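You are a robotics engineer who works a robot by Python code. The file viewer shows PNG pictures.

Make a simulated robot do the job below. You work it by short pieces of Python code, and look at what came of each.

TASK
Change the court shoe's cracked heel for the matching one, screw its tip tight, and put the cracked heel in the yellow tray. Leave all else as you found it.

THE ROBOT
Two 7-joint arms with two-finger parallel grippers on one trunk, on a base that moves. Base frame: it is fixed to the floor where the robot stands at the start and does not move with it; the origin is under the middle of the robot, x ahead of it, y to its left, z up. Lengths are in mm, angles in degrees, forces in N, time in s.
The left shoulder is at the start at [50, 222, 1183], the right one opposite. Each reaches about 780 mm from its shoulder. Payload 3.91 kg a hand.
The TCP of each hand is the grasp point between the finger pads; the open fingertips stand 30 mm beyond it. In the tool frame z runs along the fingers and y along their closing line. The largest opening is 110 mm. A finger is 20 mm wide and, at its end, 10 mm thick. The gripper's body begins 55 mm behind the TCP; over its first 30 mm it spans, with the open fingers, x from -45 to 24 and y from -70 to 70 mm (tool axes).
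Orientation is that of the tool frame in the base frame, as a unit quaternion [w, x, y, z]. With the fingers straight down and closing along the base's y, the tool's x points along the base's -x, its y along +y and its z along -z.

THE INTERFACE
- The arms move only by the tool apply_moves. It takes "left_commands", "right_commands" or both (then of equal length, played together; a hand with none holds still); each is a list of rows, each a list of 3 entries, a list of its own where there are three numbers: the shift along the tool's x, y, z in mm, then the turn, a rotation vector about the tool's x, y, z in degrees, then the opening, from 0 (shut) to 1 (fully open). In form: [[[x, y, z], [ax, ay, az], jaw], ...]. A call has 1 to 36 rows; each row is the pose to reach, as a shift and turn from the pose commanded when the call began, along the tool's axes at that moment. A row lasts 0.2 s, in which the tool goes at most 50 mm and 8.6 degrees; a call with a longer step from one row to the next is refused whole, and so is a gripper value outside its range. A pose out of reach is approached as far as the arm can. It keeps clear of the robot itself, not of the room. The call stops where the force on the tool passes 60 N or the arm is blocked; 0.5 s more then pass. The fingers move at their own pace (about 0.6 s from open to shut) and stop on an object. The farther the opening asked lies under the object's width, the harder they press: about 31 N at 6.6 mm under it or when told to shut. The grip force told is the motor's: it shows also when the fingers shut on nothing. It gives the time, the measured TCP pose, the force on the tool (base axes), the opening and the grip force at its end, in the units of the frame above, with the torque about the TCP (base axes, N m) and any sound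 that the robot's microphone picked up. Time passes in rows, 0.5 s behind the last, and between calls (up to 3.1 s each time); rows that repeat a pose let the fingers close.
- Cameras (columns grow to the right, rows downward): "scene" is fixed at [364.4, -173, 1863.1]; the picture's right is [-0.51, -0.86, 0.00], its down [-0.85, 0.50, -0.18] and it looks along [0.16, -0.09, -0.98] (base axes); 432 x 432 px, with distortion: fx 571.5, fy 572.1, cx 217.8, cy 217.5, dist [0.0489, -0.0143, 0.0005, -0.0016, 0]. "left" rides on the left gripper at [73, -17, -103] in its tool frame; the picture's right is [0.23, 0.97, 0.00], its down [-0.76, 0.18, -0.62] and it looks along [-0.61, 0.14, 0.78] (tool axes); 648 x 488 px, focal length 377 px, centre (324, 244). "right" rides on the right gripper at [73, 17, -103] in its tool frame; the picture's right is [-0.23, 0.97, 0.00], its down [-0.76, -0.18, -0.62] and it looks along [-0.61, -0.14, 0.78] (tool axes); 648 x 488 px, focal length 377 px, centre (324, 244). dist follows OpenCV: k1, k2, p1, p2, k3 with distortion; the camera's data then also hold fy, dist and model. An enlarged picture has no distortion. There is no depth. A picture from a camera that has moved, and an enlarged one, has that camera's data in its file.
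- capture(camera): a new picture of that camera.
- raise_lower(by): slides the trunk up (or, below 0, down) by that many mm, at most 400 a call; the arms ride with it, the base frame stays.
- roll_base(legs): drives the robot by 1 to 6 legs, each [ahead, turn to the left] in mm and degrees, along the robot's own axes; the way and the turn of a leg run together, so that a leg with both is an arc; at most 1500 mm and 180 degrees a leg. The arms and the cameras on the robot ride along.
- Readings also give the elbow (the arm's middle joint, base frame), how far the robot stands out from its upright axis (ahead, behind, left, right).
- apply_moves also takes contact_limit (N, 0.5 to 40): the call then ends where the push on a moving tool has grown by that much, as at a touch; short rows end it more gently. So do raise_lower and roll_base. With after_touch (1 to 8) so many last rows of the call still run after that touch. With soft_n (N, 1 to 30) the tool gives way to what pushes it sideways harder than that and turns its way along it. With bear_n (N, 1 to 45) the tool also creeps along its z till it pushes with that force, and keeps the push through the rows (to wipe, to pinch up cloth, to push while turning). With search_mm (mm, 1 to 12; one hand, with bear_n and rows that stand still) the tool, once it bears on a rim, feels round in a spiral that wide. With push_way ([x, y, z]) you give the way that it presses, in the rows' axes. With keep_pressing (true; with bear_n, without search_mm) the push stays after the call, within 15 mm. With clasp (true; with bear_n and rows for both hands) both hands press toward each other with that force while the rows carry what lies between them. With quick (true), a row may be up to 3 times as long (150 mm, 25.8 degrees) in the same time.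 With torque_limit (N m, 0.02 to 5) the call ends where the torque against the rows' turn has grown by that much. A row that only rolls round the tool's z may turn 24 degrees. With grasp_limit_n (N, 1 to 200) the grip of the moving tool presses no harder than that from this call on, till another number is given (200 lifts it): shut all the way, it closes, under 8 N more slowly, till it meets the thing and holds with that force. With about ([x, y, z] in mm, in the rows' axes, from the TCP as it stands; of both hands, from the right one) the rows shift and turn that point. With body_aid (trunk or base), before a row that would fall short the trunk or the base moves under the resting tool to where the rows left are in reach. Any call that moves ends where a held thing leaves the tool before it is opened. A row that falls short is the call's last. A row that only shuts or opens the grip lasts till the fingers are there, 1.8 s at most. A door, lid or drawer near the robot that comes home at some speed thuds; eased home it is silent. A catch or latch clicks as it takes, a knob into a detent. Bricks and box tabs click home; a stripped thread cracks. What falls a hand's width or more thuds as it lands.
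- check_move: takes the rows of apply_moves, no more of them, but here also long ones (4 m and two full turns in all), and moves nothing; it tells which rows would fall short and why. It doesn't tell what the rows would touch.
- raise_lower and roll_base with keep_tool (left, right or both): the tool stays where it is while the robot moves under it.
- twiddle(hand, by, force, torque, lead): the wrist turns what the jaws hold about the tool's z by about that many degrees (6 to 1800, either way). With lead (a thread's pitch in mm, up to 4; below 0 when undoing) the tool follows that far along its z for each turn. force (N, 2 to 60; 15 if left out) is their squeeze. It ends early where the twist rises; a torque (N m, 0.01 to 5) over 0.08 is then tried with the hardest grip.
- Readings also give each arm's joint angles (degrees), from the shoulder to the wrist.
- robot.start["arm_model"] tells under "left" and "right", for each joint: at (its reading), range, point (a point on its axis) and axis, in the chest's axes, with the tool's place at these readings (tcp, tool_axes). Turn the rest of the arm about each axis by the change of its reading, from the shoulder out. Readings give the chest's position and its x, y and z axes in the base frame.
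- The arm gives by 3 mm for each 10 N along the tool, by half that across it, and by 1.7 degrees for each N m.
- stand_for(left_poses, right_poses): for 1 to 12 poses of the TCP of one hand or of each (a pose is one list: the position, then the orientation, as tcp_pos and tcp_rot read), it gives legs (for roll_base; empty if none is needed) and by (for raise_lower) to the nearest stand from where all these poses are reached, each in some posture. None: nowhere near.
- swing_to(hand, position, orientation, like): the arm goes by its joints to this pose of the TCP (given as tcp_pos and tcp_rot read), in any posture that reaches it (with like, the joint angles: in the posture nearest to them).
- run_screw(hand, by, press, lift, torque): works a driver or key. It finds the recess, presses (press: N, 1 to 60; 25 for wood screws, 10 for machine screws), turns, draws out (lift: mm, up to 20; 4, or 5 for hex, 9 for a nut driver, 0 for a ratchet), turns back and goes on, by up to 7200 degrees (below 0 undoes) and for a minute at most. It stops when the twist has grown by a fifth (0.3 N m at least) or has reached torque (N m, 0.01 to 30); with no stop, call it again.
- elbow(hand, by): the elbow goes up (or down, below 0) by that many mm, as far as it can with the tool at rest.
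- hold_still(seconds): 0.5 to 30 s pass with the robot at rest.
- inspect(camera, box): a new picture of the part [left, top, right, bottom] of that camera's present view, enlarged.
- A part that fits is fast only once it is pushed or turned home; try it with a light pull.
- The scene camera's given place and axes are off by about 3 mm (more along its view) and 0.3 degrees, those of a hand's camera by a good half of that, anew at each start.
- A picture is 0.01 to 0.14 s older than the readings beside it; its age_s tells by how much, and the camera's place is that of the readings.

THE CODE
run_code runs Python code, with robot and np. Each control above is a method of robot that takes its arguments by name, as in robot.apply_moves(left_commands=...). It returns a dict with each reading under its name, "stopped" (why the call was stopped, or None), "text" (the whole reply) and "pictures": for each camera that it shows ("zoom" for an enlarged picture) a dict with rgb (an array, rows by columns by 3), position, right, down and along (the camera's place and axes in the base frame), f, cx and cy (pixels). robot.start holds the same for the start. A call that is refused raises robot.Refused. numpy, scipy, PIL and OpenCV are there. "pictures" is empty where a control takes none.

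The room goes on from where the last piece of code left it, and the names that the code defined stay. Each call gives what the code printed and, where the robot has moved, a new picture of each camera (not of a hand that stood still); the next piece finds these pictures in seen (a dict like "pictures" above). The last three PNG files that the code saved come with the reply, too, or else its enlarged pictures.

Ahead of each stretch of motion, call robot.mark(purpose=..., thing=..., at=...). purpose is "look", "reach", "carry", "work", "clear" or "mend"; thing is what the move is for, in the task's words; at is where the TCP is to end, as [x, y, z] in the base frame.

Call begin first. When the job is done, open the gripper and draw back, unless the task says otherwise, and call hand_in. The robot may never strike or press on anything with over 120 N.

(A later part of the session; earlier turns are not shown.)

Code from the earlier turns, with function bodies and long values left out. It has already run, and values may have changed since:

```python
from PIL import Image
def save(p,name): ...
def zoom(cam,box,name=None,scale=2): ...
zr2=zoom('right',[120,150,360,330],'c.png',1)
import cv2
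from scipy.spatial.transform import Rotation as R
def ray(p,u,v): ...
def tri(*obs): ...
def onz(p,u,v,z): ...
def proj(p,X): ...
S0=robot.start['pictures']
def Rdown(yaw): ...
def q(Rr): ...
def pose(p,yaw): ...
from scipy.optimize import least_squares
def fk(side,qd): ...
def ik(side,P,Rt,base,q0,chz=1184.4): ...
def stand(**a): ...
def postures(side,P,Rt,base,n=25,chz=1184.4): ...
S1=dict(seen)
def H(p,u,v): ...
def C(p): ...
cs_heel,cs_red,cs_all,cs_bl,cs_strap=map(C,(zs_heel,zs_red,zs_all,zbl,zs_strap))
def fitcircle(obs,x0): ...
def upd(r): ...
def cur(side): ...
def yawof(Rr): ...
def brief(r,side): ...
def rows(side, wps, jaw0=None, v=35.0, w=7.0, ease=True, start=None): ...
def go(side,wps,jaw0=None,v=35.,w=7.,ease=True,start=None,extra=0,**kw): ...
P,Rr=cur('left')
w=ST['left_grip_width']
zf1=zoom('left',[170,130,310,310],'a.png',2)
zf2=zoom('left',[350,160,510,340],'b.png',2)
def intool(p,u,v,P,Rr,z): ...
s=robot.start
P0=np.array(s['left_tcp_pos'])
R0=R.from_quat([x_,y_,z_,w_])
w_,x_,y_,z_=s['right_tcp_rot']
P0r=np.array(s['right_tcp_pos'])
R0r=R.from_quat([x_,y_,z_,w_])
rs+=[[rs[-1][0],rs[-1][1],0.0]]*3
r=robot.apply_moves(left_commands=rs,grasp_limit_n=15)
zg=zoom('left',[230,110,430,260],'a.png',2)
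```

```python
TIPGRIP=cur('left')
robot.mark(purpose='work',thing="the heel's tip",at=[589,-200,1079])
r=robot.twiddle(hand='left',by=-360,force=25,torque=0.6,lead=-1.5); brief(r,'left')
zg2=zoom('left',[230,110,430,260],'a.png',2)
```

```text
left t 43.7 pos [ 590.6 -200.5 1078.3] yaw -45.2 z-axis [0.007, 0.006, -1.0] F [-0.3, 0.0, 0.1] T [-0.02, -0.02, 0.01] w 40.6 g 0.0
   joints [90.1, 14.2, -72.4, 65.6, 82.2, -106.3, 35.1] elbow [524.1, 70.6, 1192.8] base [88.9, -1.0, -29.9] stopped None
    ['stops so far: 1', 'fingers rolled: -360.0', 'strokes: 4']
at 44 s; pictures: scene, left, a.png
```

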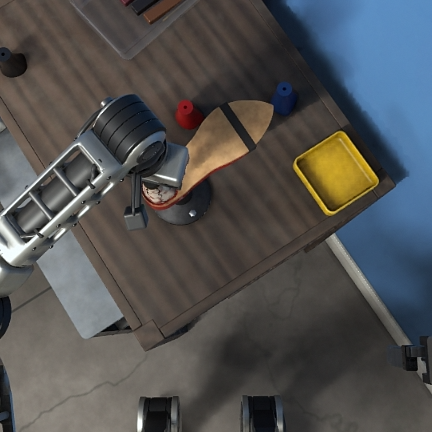

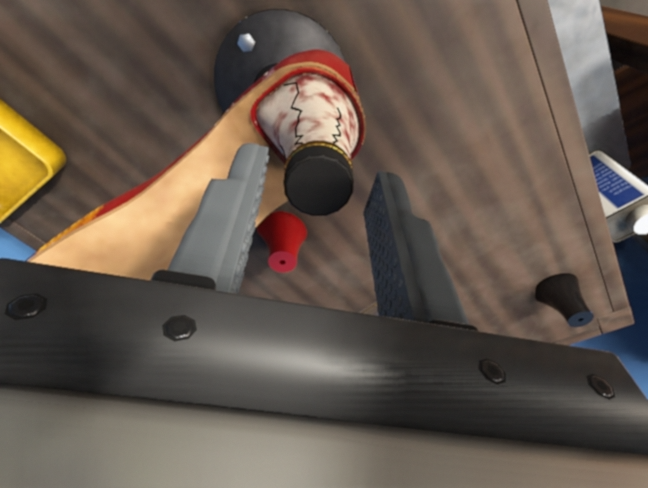

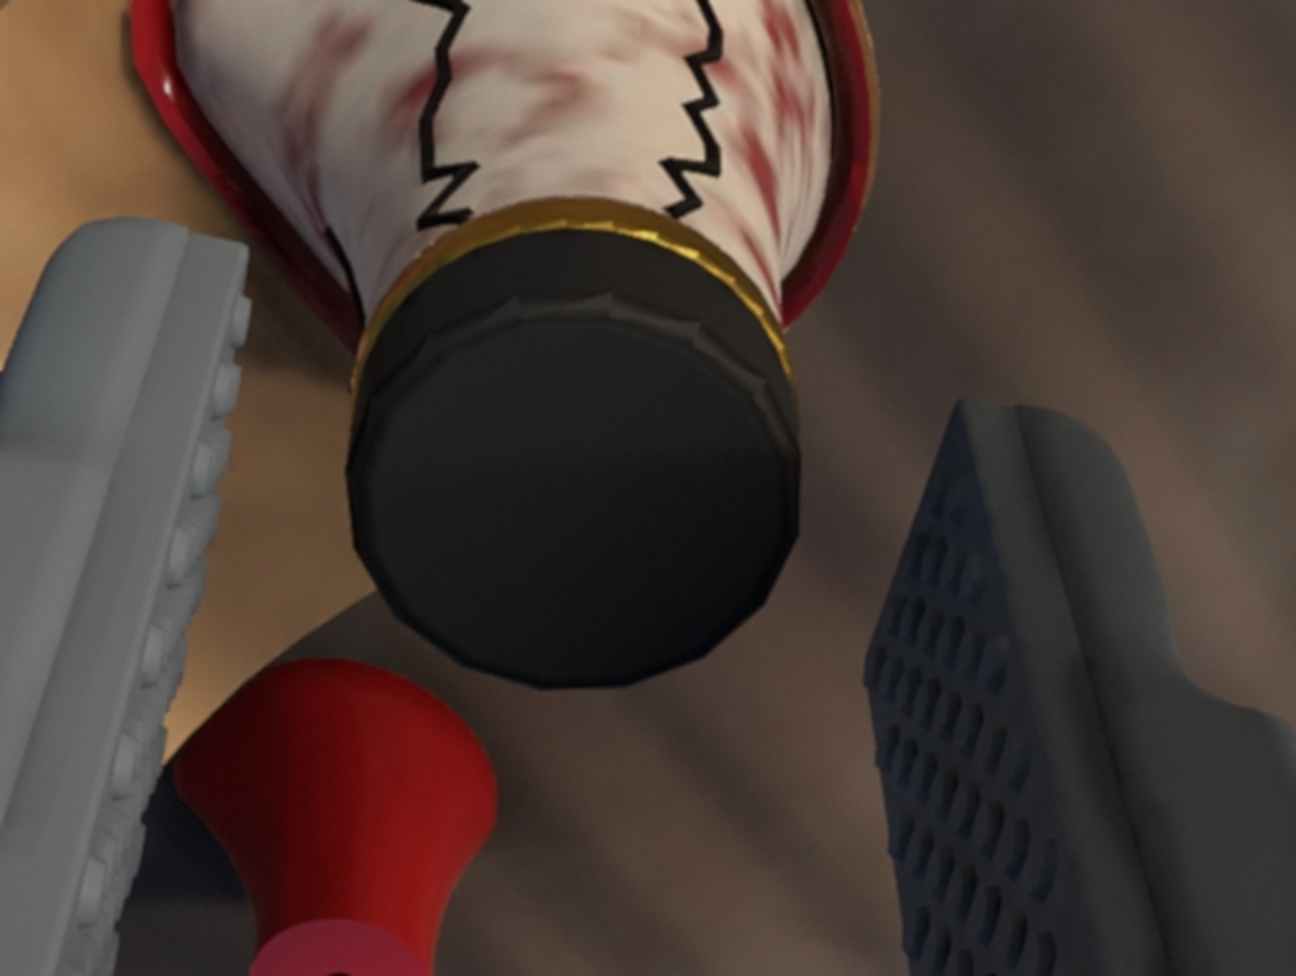

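```python
def edgepts(p,c,r0,angs,thr=None,span=14):
    g=cv2.GaussianBlur(p['rgb'].astype(np.float32),(0,0),0.8); out=[]
    for a in angs:
        d=np.array([np.cos(np.radians(a)),np.sin(np.radians(a))]); t=np.arange(r0-span,r0+span,0.1)
        xy=(np.array(c)+t[:,None]*d).astype(np.float32)
        v=cv2.remap(g,xy[:,0][None],xy[:,1][None],cv2.INTER_LINEAR)[0].sum(1)
        k=np.argmax(v[10:]-v[:-10])+5; out.append((p,*xy[k]))
    return out
for p,c,cr,rg_ in ((zg,(285,259),[(470,197),(418,255),(661,195),(713,202)],[(385,325),(470,250),(570,226),(660,243),(740,305)]),(zg2,(287,246),[(477,165),(422,224),(664,163),(716,170)],[(375,320),(470,221),(577,196),(670,215),(745,275)])):
    e=edgepts(p,c,100,range(50,131,4))
    Xs=np.array([onz(*H(p,*a),1036) for a in cr]); print('crack',Xs.mean(0))
    Xe=np.array([onz(*a,1057) for a in e]); 
    s=least_squares(lambda x:np.hypot(Xe[:,0]-x[0],Xe[:,1]-x[1])-13.0,[588,-201]); print('far edge centre',s.x, s.x-Xs.mean(0)[:2])
    Xe=np.array([onz(*H(p,*a),1045) for a in rg_]); 
    s=least_squares(lambda x:np.hypot(Xe[:,0]-x[0],Xe[:,1]-x[1])-13.5,[588,-201]); print('ring centre',s.x, s.x-Xs.mean(0)[:2])
    print(p['position'])
zc=zoom('left',[270,110,378,191],'a.png',2)
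```

```text
crack [ 578.25 -196.48 1036.  ]
far edge centre [ 587.15 -201.61] [ 8.9  -5.14]
ring centre [ 587.44 -201.63] [ 9.19 -5.15]
[ 526.1 -161.  1180.5]
crack [ 579.21 -195.43 1036.  ]
far edge centre [ 588.46 -200.89] [ 9.26 -5.47]
ring centre [ 588.48 -200.8 ] [ 9.27 -5.38]
[ 528.1 -161.9 1181. ]
at 44 s; pictures: a.png
```

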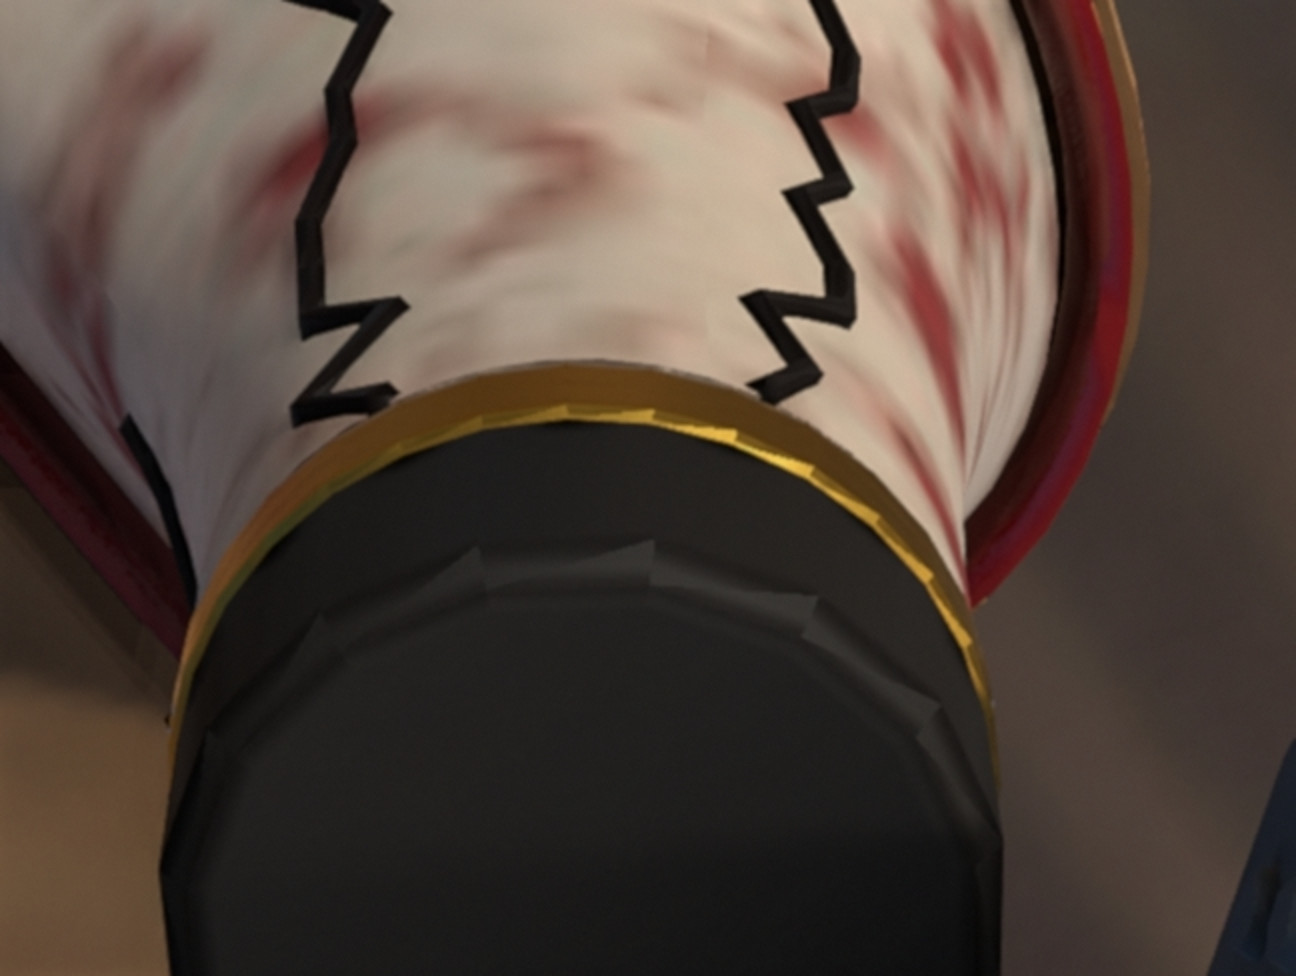

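```python
import time; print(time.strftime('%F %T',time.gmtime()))
r=robot.twiddle(hand='left',by=-1440,force=20,lead=-0.8); brief(r,'left')
zg3=zoom('left',[230,110,430,260],'a.png',2)
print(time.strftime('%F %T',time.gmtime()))
```

```text
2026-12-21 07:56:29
left t 112.5 pos [ 591.1 -201.  1081.4] yaw 74.9 z-axis [-0.01, 0.013, -1.0] F [0.3, 0.9, 0.3] T [0.0, -0.01, -0.01] w 40.2 g 0.1
   joints [82.5, 10.2, -56.9, 64.2, 68.3, -115.2, 152.1] elbow [514.2, 51.1, 1156.2] base [88.9, -1.0, -29.9] stopped None
    ['stops so far: 1', 'fingers rolled: -1020.0', 'strokes: 7']
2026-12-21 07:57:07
at 113 s; pictures: scene, left, a.png
```

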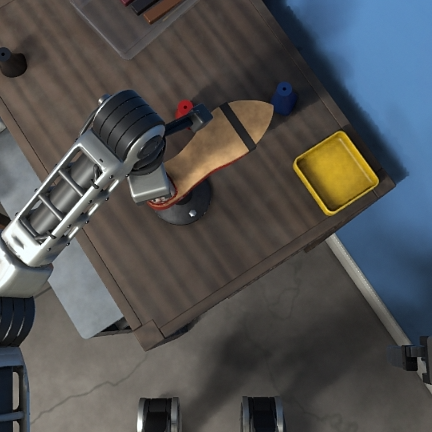

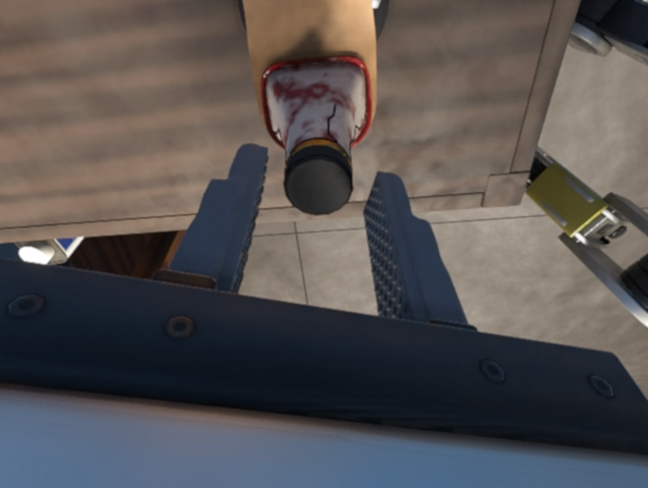

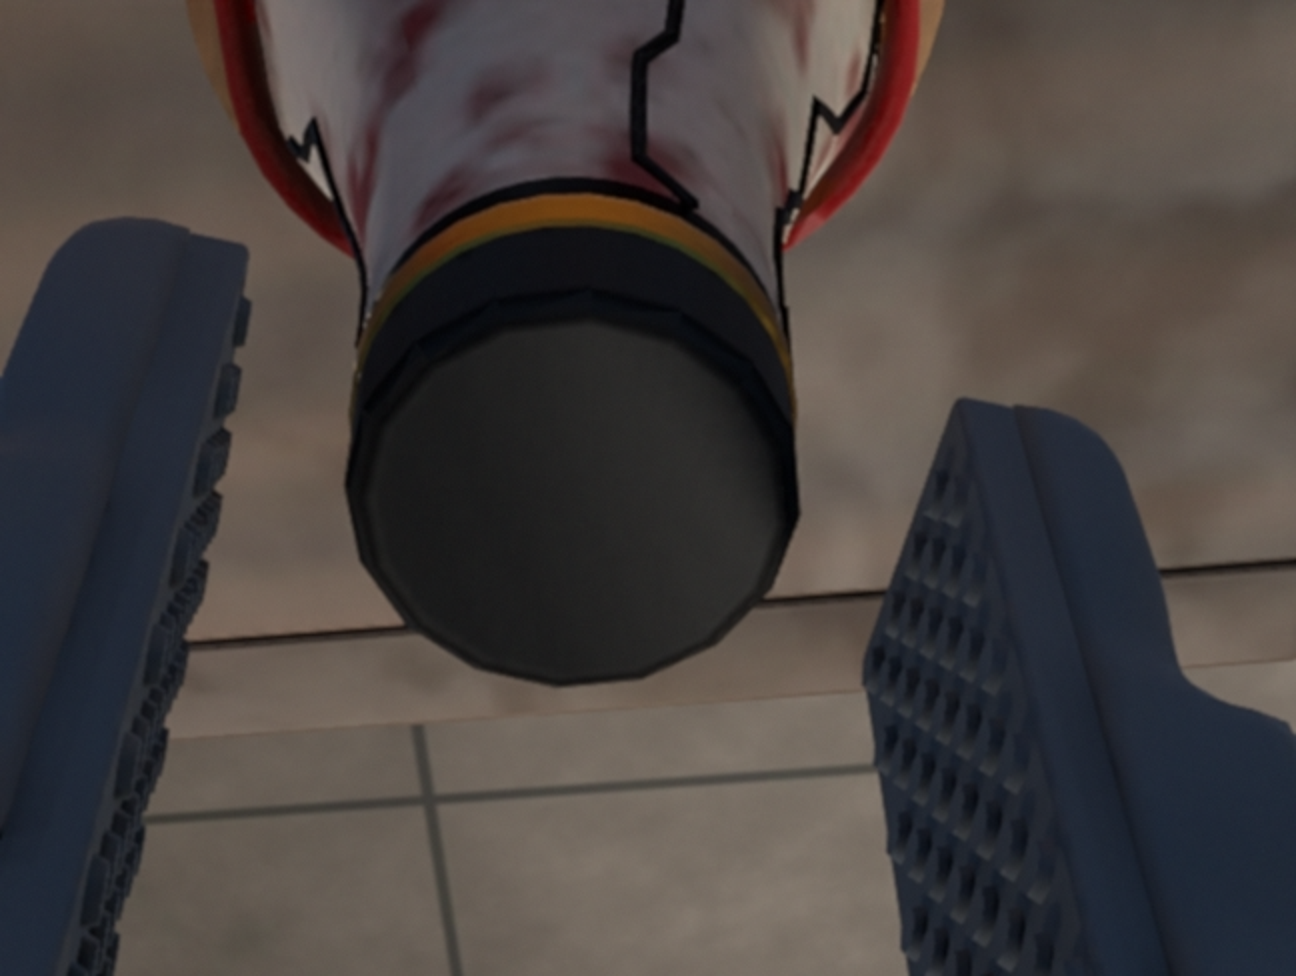

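```python
print(r['text'])
r=robot.elbow(hand='left',by=150); brief(r,'left')
```

```text
time_s: 112.5
left_tcp_pos: [591.1, -201.0, 1081.4]
left_tcp_rot: [0.0, -0.608, 0.794, 0.008]
left_contact_force: [0.3, 0.9, 0.3]
left_mean force: [0.14, -0.11, -0.23]
left_torque: [0.0, -0.01, -0.01]
left_grip_width: 40.2
left_grasp_force: 0.1
left_joint angles: [82.5, 10.2, -56.9, 64.2, 68.3, -115.2, 152.1]
left_elbow: [514.2, 51.1, 1156.2]
right_tcp_pos: [199.5, -388.2, 1204.2]
right_tcp_rot: [0.0, 0.26, 0.966, 0.0]
right_contact_force: [0.0, 0.7, 0.2]
right_mean force: [0.0, -0.06, -0.11]
right_torque: [-0.02, -0.02, 0.01]
right_grip_width: 109.9
right_grasp_force: 0.1
right_joint angles: [-5.3, 120.2, 37.1, 121.4, -48.4, 96.9, -134.3]
right_elbow: [-80.1, -452.3, 1345.8]
trunk travel left (down, up): [-429.0, 53.0]
robot x, y, heading: [88.9, -1.0, -29.9]
stands out: [598.0, 293.0, 333.0, 547.0]
chest position: [86.6, -0.3, 1188.0]
chest axes: [[0.866, -0.5, 0.0], [0.5, 0.866, 0.0], [0.0, 0.0, 1.0]]
stops so far: 1
fingers rolled: -1020.0
strokes: 7
left t 114.4 pos [ 591.1 -201.  1081.4] yaw 74.9 z-axis [-0.01, 0.013, -1.0] F [0.6, -0.5, 0.0] T [-0.01, 0.02, 0.0] w 40.2 g 0.1
   joints [115.8, 10.9, -120.4, 64.2, 124.3, -81.6, 148.4] elbow [495.8, 69.3, 1307.5] base [88.8, -1.0, -29.9] stopped None
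    ['stops so far: 1']
at 114 s; pictures: scene
```

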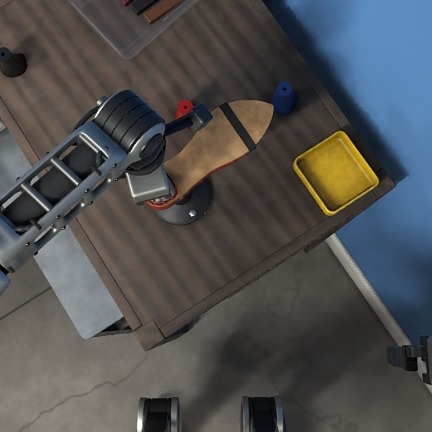

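```python
P,Rr=cur('left')
rs=rows('left',[([590.7,-200.7,1081.2],Rdown(-90),40.2/110)],w=8,ease=False)
print(len(rs))
# a near-pure roll may take longer rows
r=robot.apply_moves(left_commands=rs); brief(r,'left')
r=robot.twiddle(hand='left',by=-1080,force=20,lead=-0.8); brief(r,'left')
zg3=zoom('left',[230,110,430,260],'a.png',2)
```

```text
21
left t 119.0 pos [ 590.7 -200.8 1081.7] yaw -89.8 z-axis [0.001, 0.001, -1.0] F [-0.3, -0.6, 0.7] T [0.01, -0.02, 0.02] w 40.2 g 0.1
   joints [106.7, 15.1, -102.5, 65.6, 107.8, -89.6, -11.2] elbow [512.6, 75.8, 1267.4] base [88.9, -1.0, -29.9] stopped None
    ["left joints allow a turn about the tool's z of: [160.0, -190.0]", 'stops so far: 1']
left t 126.9 pos [ 589.5 -201.9 1087.8] yaw 80.2 z-axis [0.003, -0.0, -1.0] F [0.2, 0.3, -0.7] T [0.02, 0.02, -0.03] w 26.1 g 18.8
   joints [109.5, 14.5, -106.6, 65.3, 111.8, -87.8, 157.8] elbow [511.7, 75.5, 1278.5] base [88.9, -1.0, -29.9] stopped it has come off its thread and is still held
    ['stops so far: 1', 'fingers rolled: -170.0', 'strokes: 2', 'stopped: it has come off its thread and is still held']
at 127 s; pictures: scene, left, a.png
```

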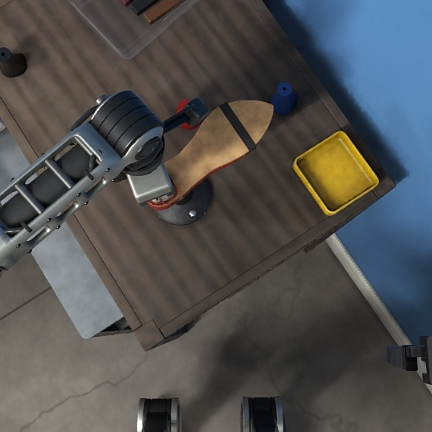

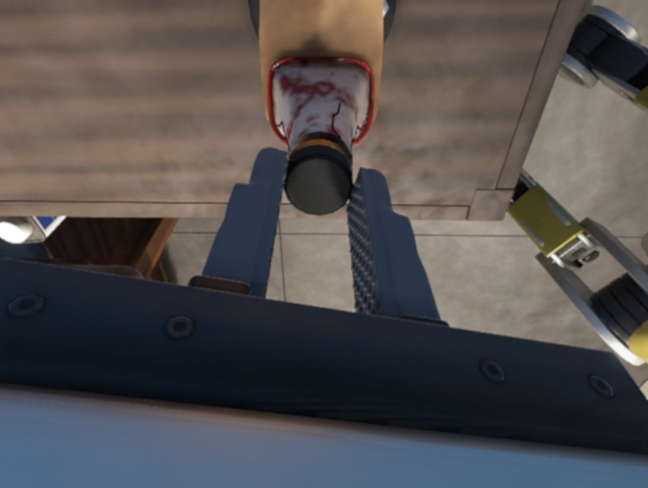

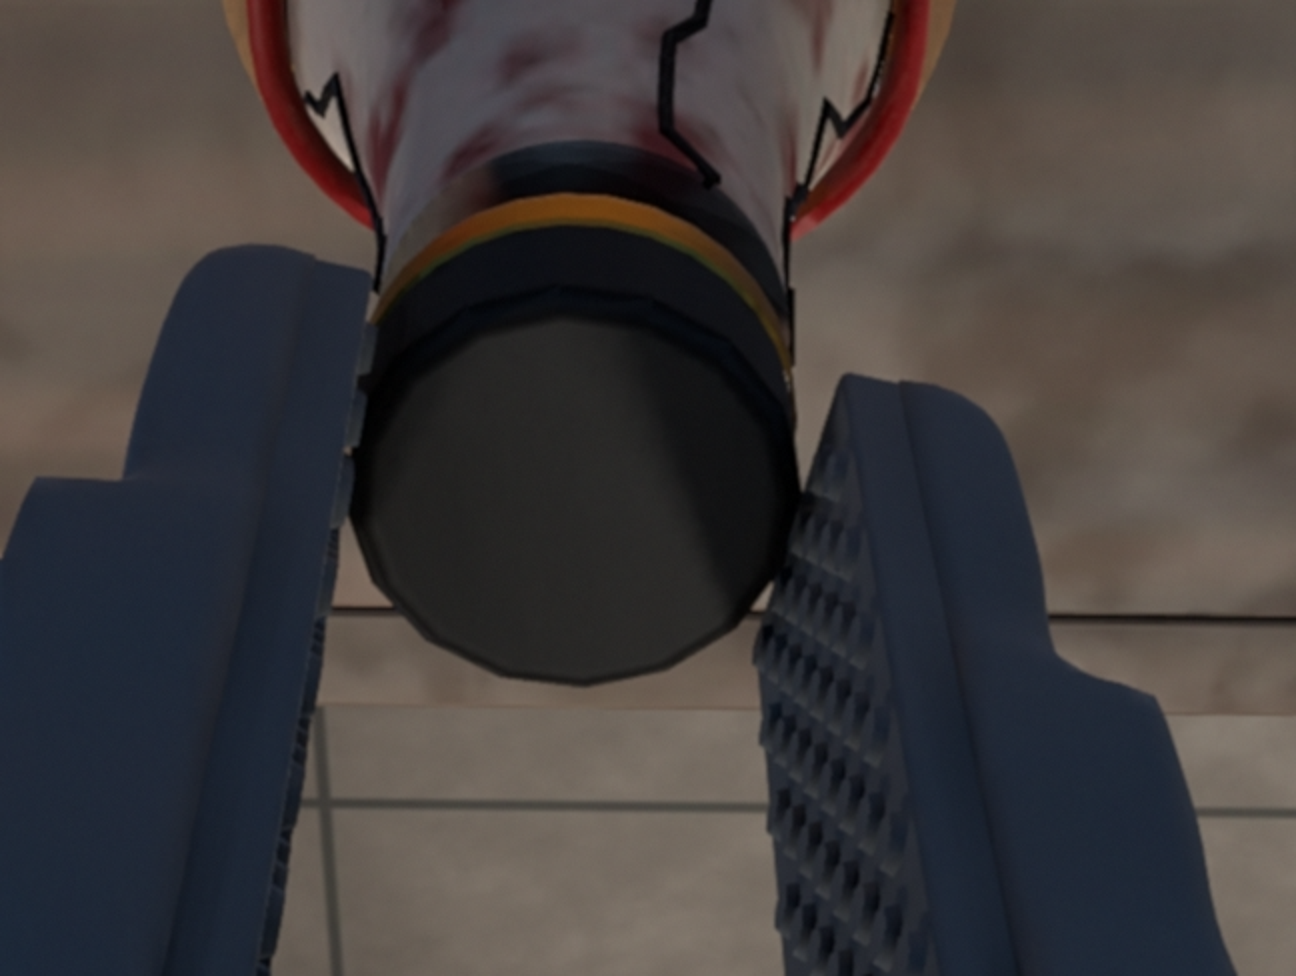

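```python
TIPOUT=cur('left'); z_tipout=zg3
robot.mark(purpose='carry',thing="the heel's tip",at=[590,-202,1166])
r=robot.apply_moves(left_commands=[[[0,0,-d],[0,0,0],0] for d in (4,10,18,28,40,52,64,73,78)],grasp_limit_n=20); brief(r,'left')
z_up=zoom('left',[230,50,430,230],'a.png',2)
```

```text
left t 129.1 pos [ 590.9 -200.3 1164.5] yaw 80.2 z-axis [0.003, -0.0, -1.0] F [-0.1, -0.3, -0.1] T [-0.01, -0.02, 0.0] w 26.1 g 18.2
   joints [114.9, 11.8, -102.3, 57.3, 114.1, -97.5, 154.7] elbow [498.2, 67.3, 1310.6] base [88.9, -1.0, -29.9] stopped None
    ["left joints allow a turn about the tool's z of: [330.0, -20.0]", 'stops so far: 1']
at 129 s; pictures: scene, left, a.png
```

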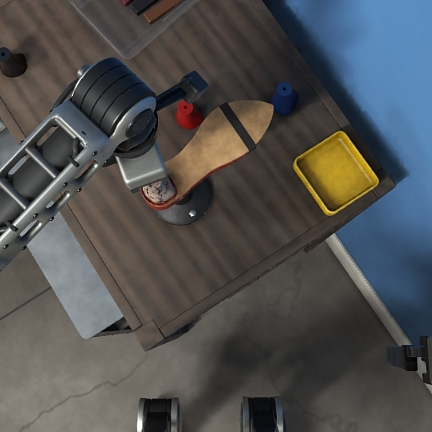

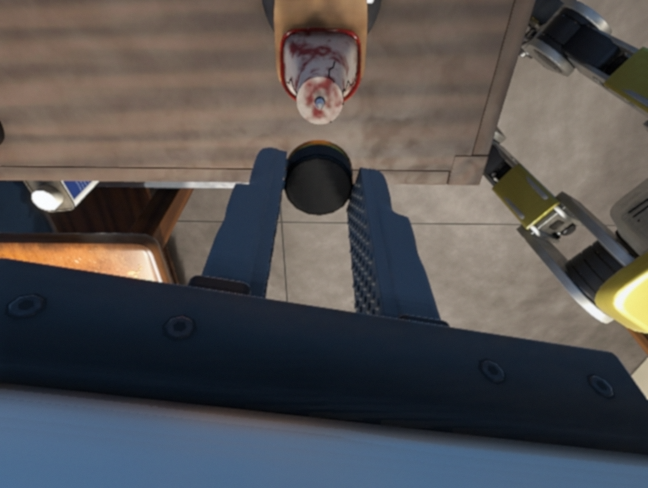

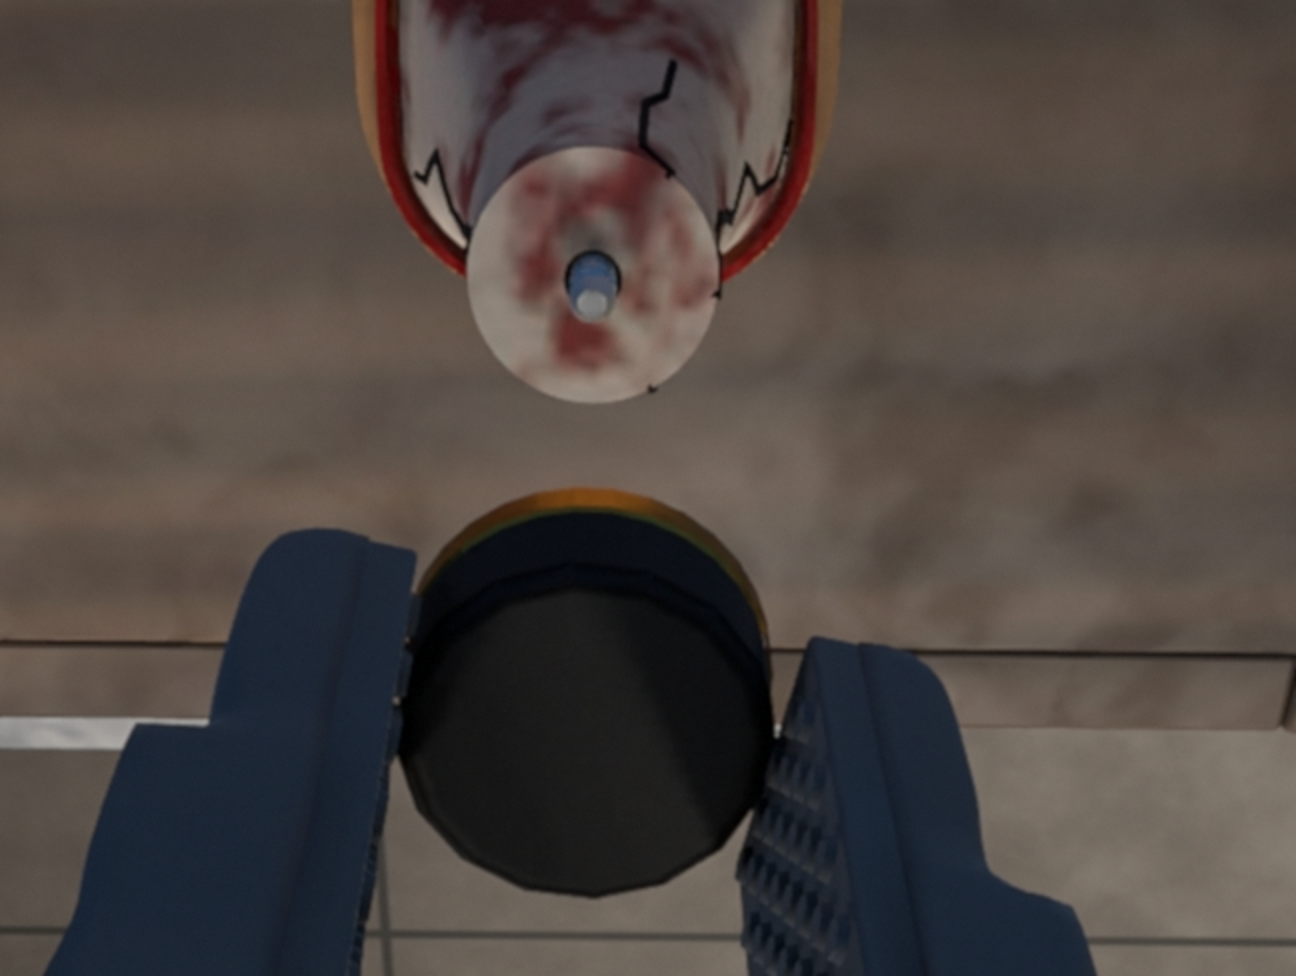

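```python
LUP=cur('left'); L_up_full=seen['left']
z_stud=zoom('left',[265,20,375,130],'a.png',1)
robot.mark(purpose='reach',thing="the cracked heel",at=[440,-197,1204])
r=robot.roll_base(legs=[[0,45]]); brief(r,'left'); brief(r,'right')
base=tuple(r['robot x, y, heading']); chz=r['chest position'][2]
q0=np.array(r['right_joint angles'])
for P in ([590,-201,1160],[590,-201,1057],[711,-321,925],[711,-321,1140],[480,-480,930]):
    print(P,ik('right',P,Rdown(182),base,np.array([110,33,-104,96,-74,85,55.]),chz))
```

```text
left t 131.8 pos [ 583.   216.5 1164.9] yaw 125.5 z-axis [0.001, 0.002, -1.0] F [0.0, 0.1, 0.3] T [0.02, 0.01, 0.02] w 26.1 g 18.0
   joints [114.9, 11.8, -102.2, 57.4, 114.0, -97.5, 154.7] elbow [325.6, 338.8, 1311.2] base [87.3, 2.4, 15.3] stopped None
    ['stops so far: 1']
right t 131.8 pos [ 441.5 -193.5 1202.9] yaw 15.2 z-axis [0.002, 0.0, -1.0] F [0.0, 0.2, -0.3] T [0.02, 0.02, 0.0] w 109.9 g 0.2
   joints [-5.3, 120.2, 36.9, 121.5, -48.4, 96.6, -134.3] elbow [289.3, -433.3, 1346.9] base [87.3, 2.4, 15.3] stopped None
    ['stops so far: 1']
[590, -201, 1160] (array([ 122.61,   60.1 , -102.88,   94.3 ,  -72.72,  104.28,   47.85]), np.float64(0.0007454782323873361), array([ 396.3 , -400.92, 1273.16]))
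[590, -201, 1057] (array([ 113.25,   64.33, -108.31,  101.88,  -79.78,   90.73,   49.32]), np.float64(0.001012157726189034), array([ 394.63, -413.53, 1239.74]))
[711, -321, 925] (array([  92.12,   54.63, -111.34,   55.95,  -77.69,   74.57,   12.72]), np.float64(0.0038343872443440175), array([ 436.35, -372.96, 1187.51]))
[711, -321, 1140] (array([ 115.41,   50.71, -108.68,   48.91,  -78.94,  101.41,    9.99]), np.float64(0.005028870333982653), array([ 431.43, -360.27, 1269.25]))
[480, -480, 930] (array([  96.08,  108.66, -106.82,  100.13,  -93.92,   79.47,    5.42]), np.float64(0.003026969347278696), array([ 196.81, -496.74, 1173.94]))
at 132 s; pictures: scene, right, left, a.png
```

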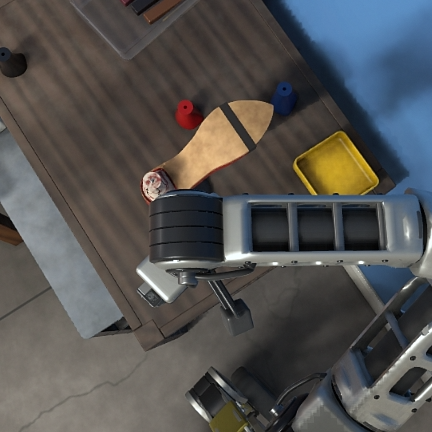

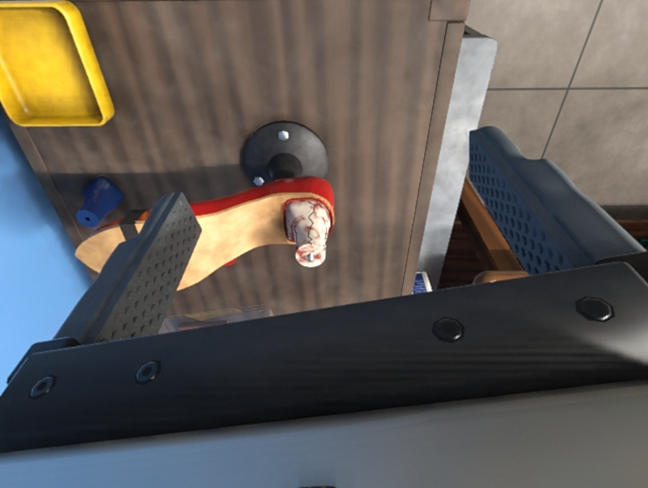

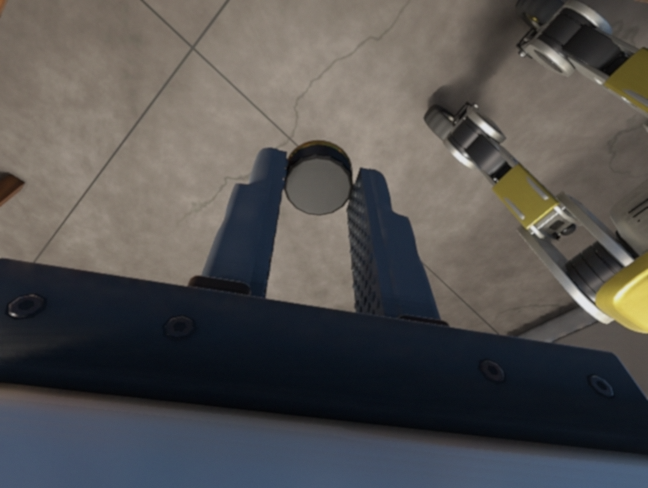

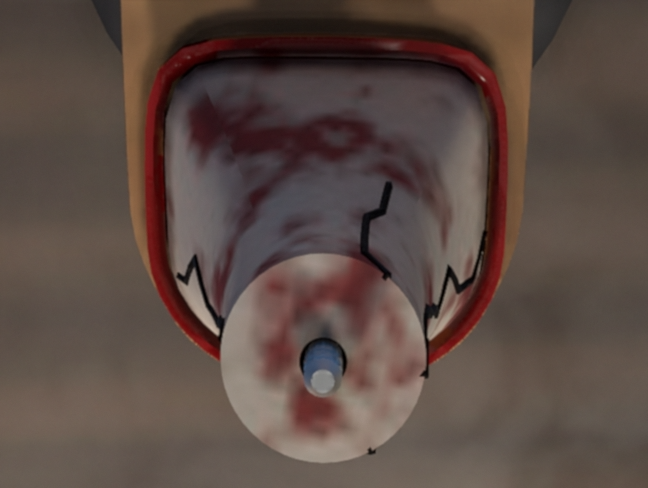

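```python
zr7=zoom('right',[250,190,370,280],'a.png',2)
zr8=zoom('right',[0,0,190,143],'b.png',1)
S2=dict(seen)
for P in ([590,-201,1160],[590,-201,1057],[711,-321,925],[711,-321,1140],[480,-480,930]):
    print(P,ik('right',P,Rdown(182),base,np.array([-40,130,50,100,-60,80,50.]),chz))
q1=ik('right',[592,-201,1150],Rdown(182),base,np.array([122,58,-112,94,-70,97,48.]),chz)[0]; print(q1)
Rb=R.from_euler('z',base[2],degrees=True)
for s in np.linspace(0,1,11):
    p,Rm,pts=fk('right',q0+s*(q1-q0)); o=np.array([base[0],base[1],chz])
    print(round(s,1),Rb.apply(p)+o,Rb.apply(Rm[:,2]),Rb.apply(pts[3])+o)
```

```text
[590, -201, 1160] (array([-36.25, 126.11,  46.75,  94.3 , -61.35,  91.92,  42.57]), np.float64(0.0005389740823212631), array([ 372.77, -390.3 , 1330.76]))
[590, -201, 1057] (array([-44.79, 122.83,  41.59, 101.88, -69.07,  78.02,  45.77]), np.float64(0.00046453344313549926), array([ 385.75, -398.19, 1299.79]))
[711, -321, 925] (array([-64.  , 145.  ,   2.7 ,  61.04, -21.61,  51.49,  -4.44]), np.float64(8.776153363950824), array([ 459.31, -302.4 , 1277.09]))
[711, -321, 1140] (array([-54.65, 133.23,  46.61,  48.9 , -62.17,  93.96,   7.34]), np.float64(0.006460701581676775), array([ 425.17, -350.06, 1300.79]))
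[480, -480, 930] (array([ -2.93, 121.21, -48.19, 100.13, -53.61,  41.3 ,  -7.08]), np.float64(0.00817273150871148), array([ 283.16, -446.33, 1328.55]))
[ 126.73   59.68 -110.31   94.82  -71.14  100.36   46.89]
0.0 [ 441.61 -191.46 1202.36] [-0.  0. -1.] [ 290.07 -432.96 1345.85]
0.1 [ 456.07 -229.96 1202.49] [ 0.02  0.1  -0.99] [ 265.64 -457.58 1317.89]
0.2 [ 467.8  -258.9  1192.62] [ 0.03  0.21 -0.98] [ 253.46 -475.02 1283.6 ]
0.3 [ 480.18 -274.3  1175.61] [ 0.02  0.31 -0.95] [ 254.48 -484.6  1248.34]
0.4 [ 494.78 -274.96 1156.11] [-0.    0.39 -0.92] [ 267.73 -486.34 1217.52]
0.5 [ 511.21 -262.79 1138.68] [-0.04  0.43 -0.9 ] [ 290.56 -480.96 1195.86]
0.6 [ 528.09 -242.34 1126.42] [-0.08  0.43 -0.9 ] [ 318.91 -469.74 1186.76]
0.7 [ 544.32 -219.76 1120.65] [-0.11  0.39 -0.92] [ 347.94 -454.36 1191.89]
0.8 [ 559.93 -201.66 1121.82] [-0.11  0.29 -0.95] [ 372.67 -436.66 1211.01]
0.9 [ 575.75 -193.93 1130.84] [-0.07  0.16 -0.98] [ 388.6  -418.42 1242.14]
1.0 [ 592. -201. 1150.] [-0. -0. -1.] [ 392.16 -401.18 1281.83]
at 132 s; pictures: a.png, b.png
```

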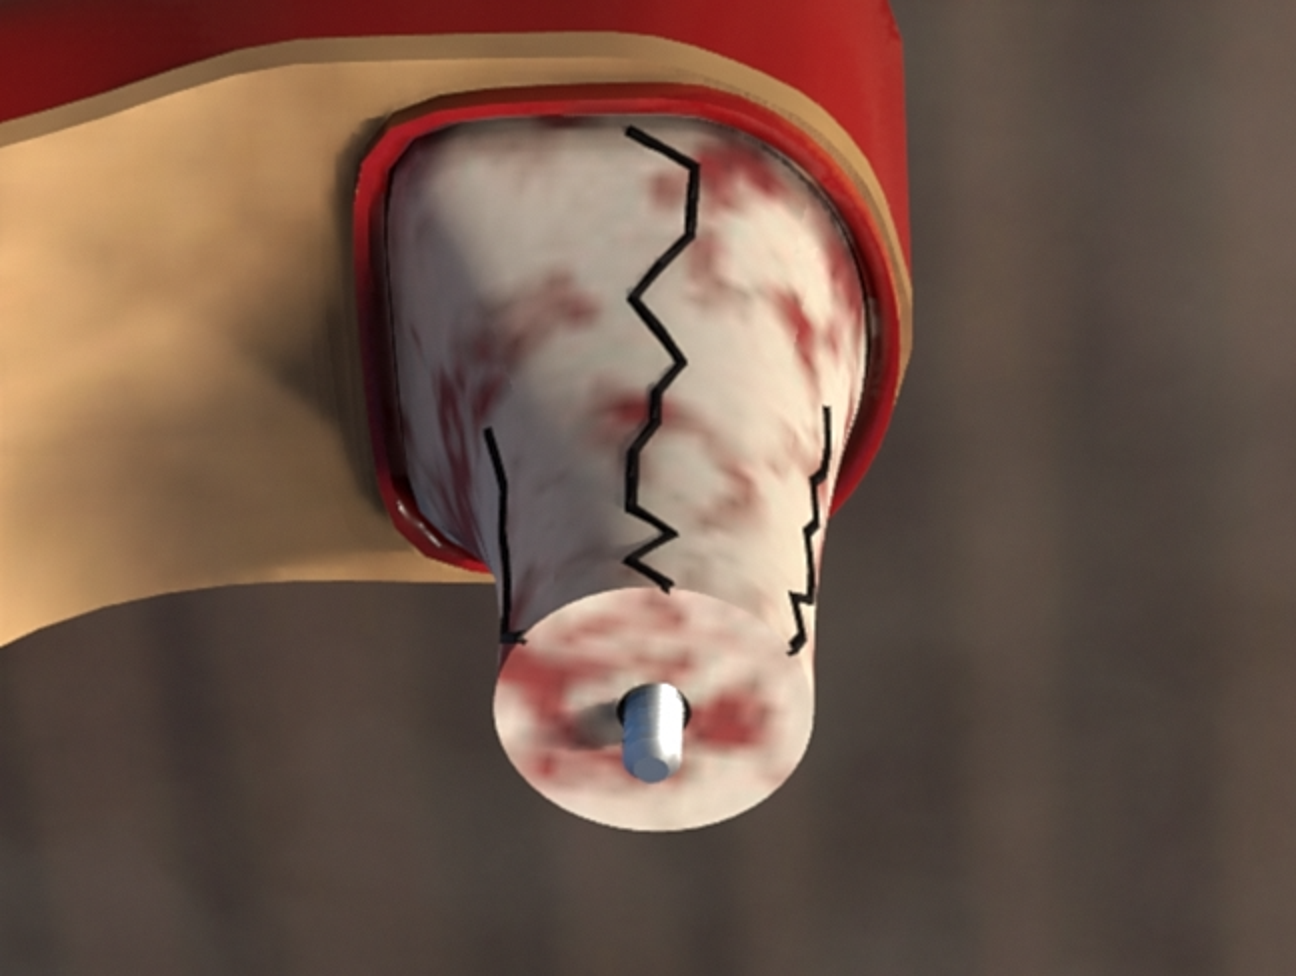

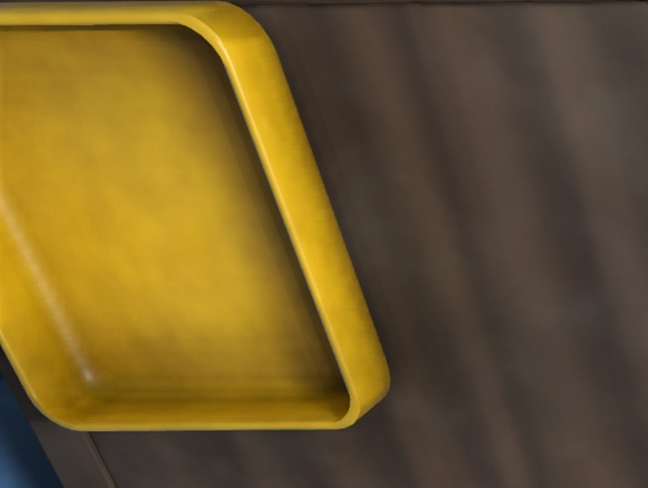

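```python
print('stud top',tri(H(zr7,651,767),(z_stud,321,381)), tri(H(zr7,651,767),(z_stud,321,381),H(z_up,592,303)))
print('heel top c',tri(H(zr7,654,708),(z_stud,323,360)))
ht7=[H(zr7,*a) for a in [(493,708),(520,645),(590,598),(660,588),(740,606),(814,710),(780,785),(660,831),(540,792)]]
htS=[(z_stud,*a) for a in [(221,360),(250,285),(323,253),(400,287),(427,358),(398,432),(324,463),(250,432)]]
print(fitcircle(ht7+htS,[590,-201,1044,13]))
print('tray corner',tri((zr8,352,424),H(cs_all,588,328)))
for nm,(u,v) in dict(t1=(588,328),t2=(682,262),t3=(758,365),t4=(660,431)).items(): print(nm,onz(*H(cs_all,u,v),885))
YAW=182.4
robot.mark(purpose='reach',thing="the cracked heel",at=[590,-201,1160])
r=robot.swing_to(hand='right',position=[590,-201,1160],orientation=q(Rdown(YAW)),like=[125,59,-110,94,-71,101,47]); brief(r,'right')
```

```text
stud top (array([ 594.  , -200.87, 1047.11]), array([0.29, 0.29])) (array([ 593.9 , -200.99, 1047.13]), array([0.42, 0.16, 0.27]))
heel top c (array([ 593.88, -200.96, 1039.43]), array([0.44, 0.44]))
(array([ 593.76, -200.91, 1040.29,   13.76]), array([-0.3, -0.6, -0.4, -0.1,  0.3,  0.4,  0.3,  0.2, -0.2, -0.2,  0.2,
        0.5,  0.6,  0.2, -0.1, -0.5, -0.3]))
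tray corner (array([ 528.75, -432.08,  904.12]), array([0.94, 0.94]))
t1 [ 531.27 -437.78  885.  ]
t2 [ 540.06 -542.25  885.  ]
t3 [ 426.81 -548.11  885.  ]
t4 [ 421.2 -442.3  885. ]
right t 136.6 pos [ 589.5 -202.3 1160.1] yaw -177.8 z-axis [0.004, 0.0, -1.0] F [0.1, 0.0, 0.1] T [0.0, 0.01, 0.01] w 109.9 g 0.0
   joints [124.5, 59.6, -105.3, 94.4, -71.9, 103.2, 47.6] elbow [396.5, -401.9, 1280.6] base [87.3, 2.4, 15.3] stopped None
    ['stops so far: 1']
at 137 s; pictures: scene, right
```

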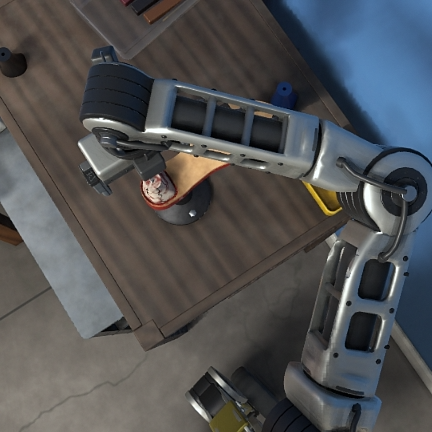

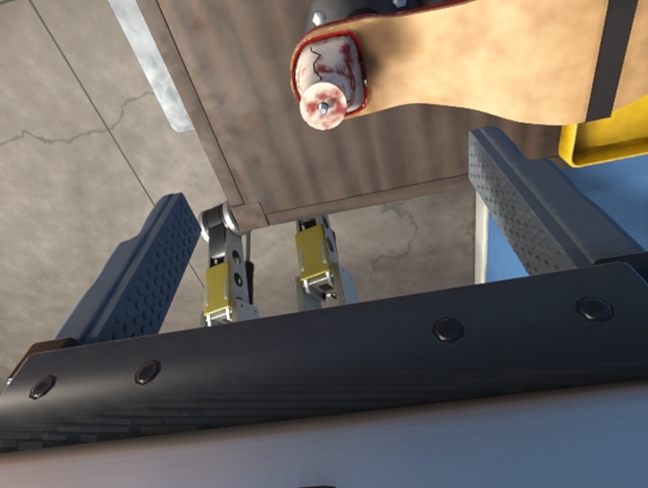

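```python
zr9=zoom('right',[255,20,405,133],'a.png',2)
print(zr9['position'],zr7['position'])
```

```text
[ 661.4 -215.  1264.6] [ 365.8 -196.2 1307.5]
at 137 s; pictures: a.png
```

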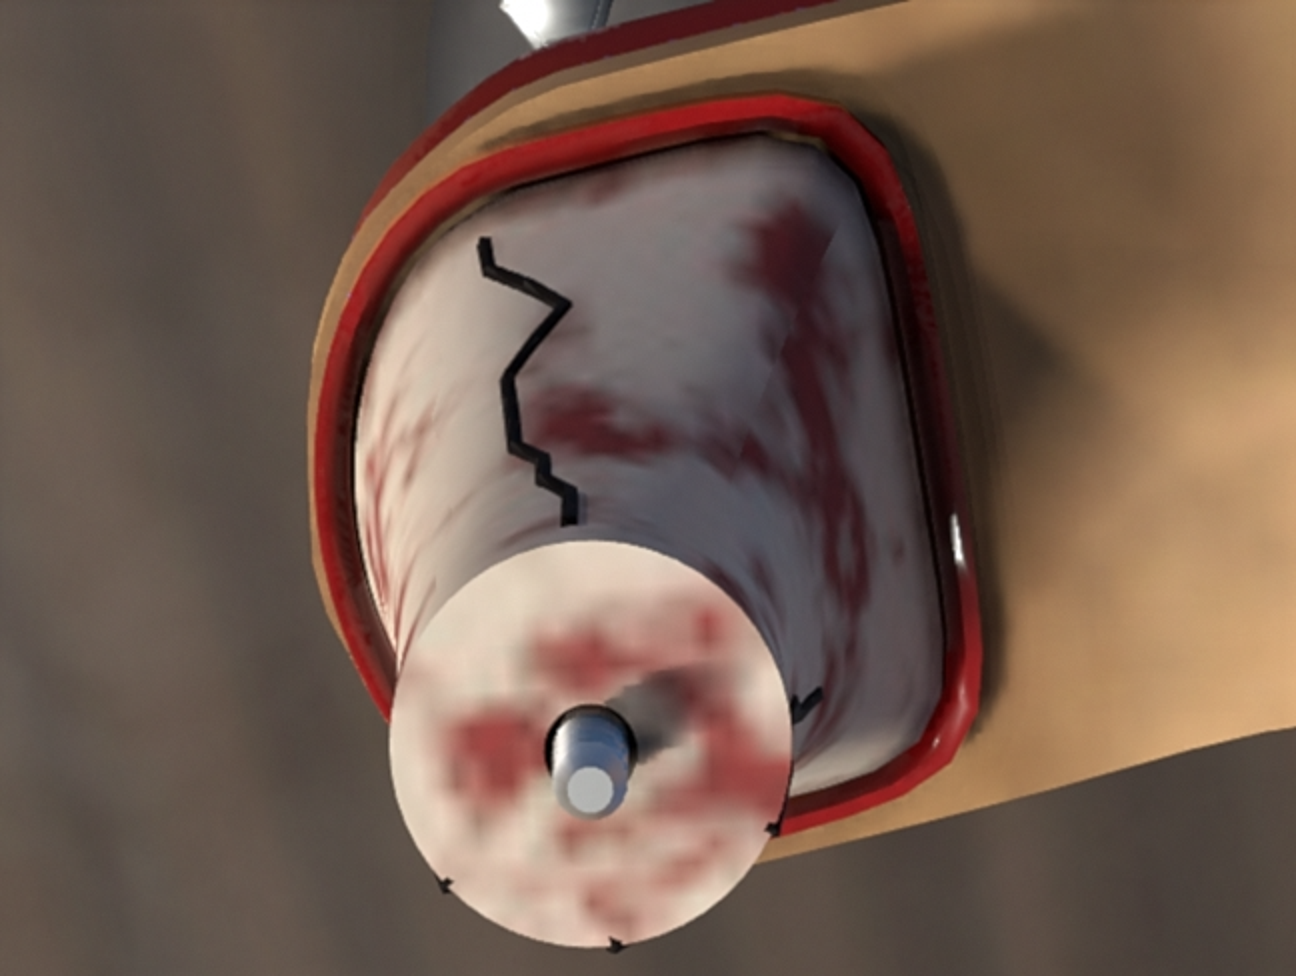

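```python
print('stud top',tri(H(zr7,651,767),H(zr9,590,790)))
print('heel top',tri(H(zr7,654,708),H(zr9,591,748)))
ht9=[H(zr9,*a) for a in [(390,745),(435,615),(585,540),(720,587),(793,735),(740,882),(595,947),(450,892)]]
print(fitcircle(ht9+ht7,[590,-201,1044,13]))
for z in (1040,1042,1044): print(z,onz(*H(zr9,591,748),z),onz(*H(zr7,654,708),z))
a,b=onz(*H(zr9,922,255),988),onz(*H(zr9,982,650),988); print(a,b,np.degrees(np.arctan2(a[1]-b[1],a[0]-b[0])))
a,b=onz(*H(zr9,882,240),990),onz(*H(zr9,945,650),990); print(a,b,np.degrees(np.arctan2(a[1]-b[1],a[0]-b[0])))
a,b=onz(z_stud,230,38,988),onz(z_stud,430,40,988); print(a,b,np.degrees(np.arctan2(a[1]-b[1],a[0]-b[0])))
a,b=onz(*H(cs_heel,497,262),990),onz(*H(cs_heel,603,415),990); print(a,b,np.degrees(np.arctan2(a[1]-b[1],a[0]-b[0])))
a,b=onz(*H(cs_red,515,305),858),onz(*H(cs_red,612,425),858); print('red',a,b,np.degrees(np.arctan2(a[1]-b[1],a[0]-b[0])))
```

```text
stud top (array([ 589.96, -200.61, 1051.91]), array([0.07, 0.07]))
heel top (array([ 590.1 , -200.63, 1044.15]), array([0.13, 0.13]))
(array([ 590.05, -200.58, 1044.77,   13.49]), array([-0.2, -0.1,  0. ,  0.1,  0.2,  0.1, -0.1, -0. ,  0. , -0.3, -0.1,
        0. ,  0.3,  0.2,  0.1,  0.1, -0.1]))
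1040 [ 588.75 -200.49 1040.  ] [ 593.65 -200.56 1040.  ]
1042 [ 589.4  -200.62 1042.  ] [ 591.95 -200.53 1042.  ]
1044 [ 590.04 -200.75 1044.  ] [ 590.24 -200.5  1044.  ]
[ 603.98 -229.2   988.  ] [ 573.74 -230.32  988.  ] 2.1104258334650923
[ 605.99 -226.24  990.  ] [ 574.94 -227.23  990.  ] 1.8257867820996687
[ 609.42 -230.52  988.  ] [ 580.04 -231.99  988.  ] 2.8580738480154246
[ 602.95 -227.15  990.  ] [ 578.01 -228.8   990.  ] 3.786617334921367
red [ 724.53 -346.87  858.  ] [ 700.1  -349.87  858.  ] 6.987516159928828
at 137 s; pictures: none, as the robot has not moved
```

```python
robot.mark(purpose='reach',thing="the cracked heel",at=[590,-200.6,1058])
rs=rows('right',[([590,-200.6,1090],Rdown(YAW),0.42),([590,-200.6,1058],Rdown(YAW),0.38)],jaw0=1.0,v=22)
rs+=[[rs[-1][0],rs[-1][1],0.0]]*3
r=robot.apply_moves(right_commands=rs,grasp_limit_n=20); brief(r,'right')
G_old=cur('right')
z_old=zoom('right',[230,60,430,260],'a.png',2)
```

```text
right t 140.2 pos [ 590.8 -200.3 1059.3] yaw -177.5 z-axis [-0.01, -0.004, -1.0] F [-2.0, -2.1, 0.9] T [-0.06, 0.01, 0.0] w 27.2 g 18.0
   joints [113.4, 63.3, -108.4, 101.1, -79.2, 91.1, 49.0] elbow [396.6, -408.8, 1243.3] base [87.3, 2.4, 15.3] stopped None
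    ["right joints allow a turn about the tool's z of: [120.0, -220.0]", 'stops so far: 1']
at 140 s; pictures: scene, right, a.png
```

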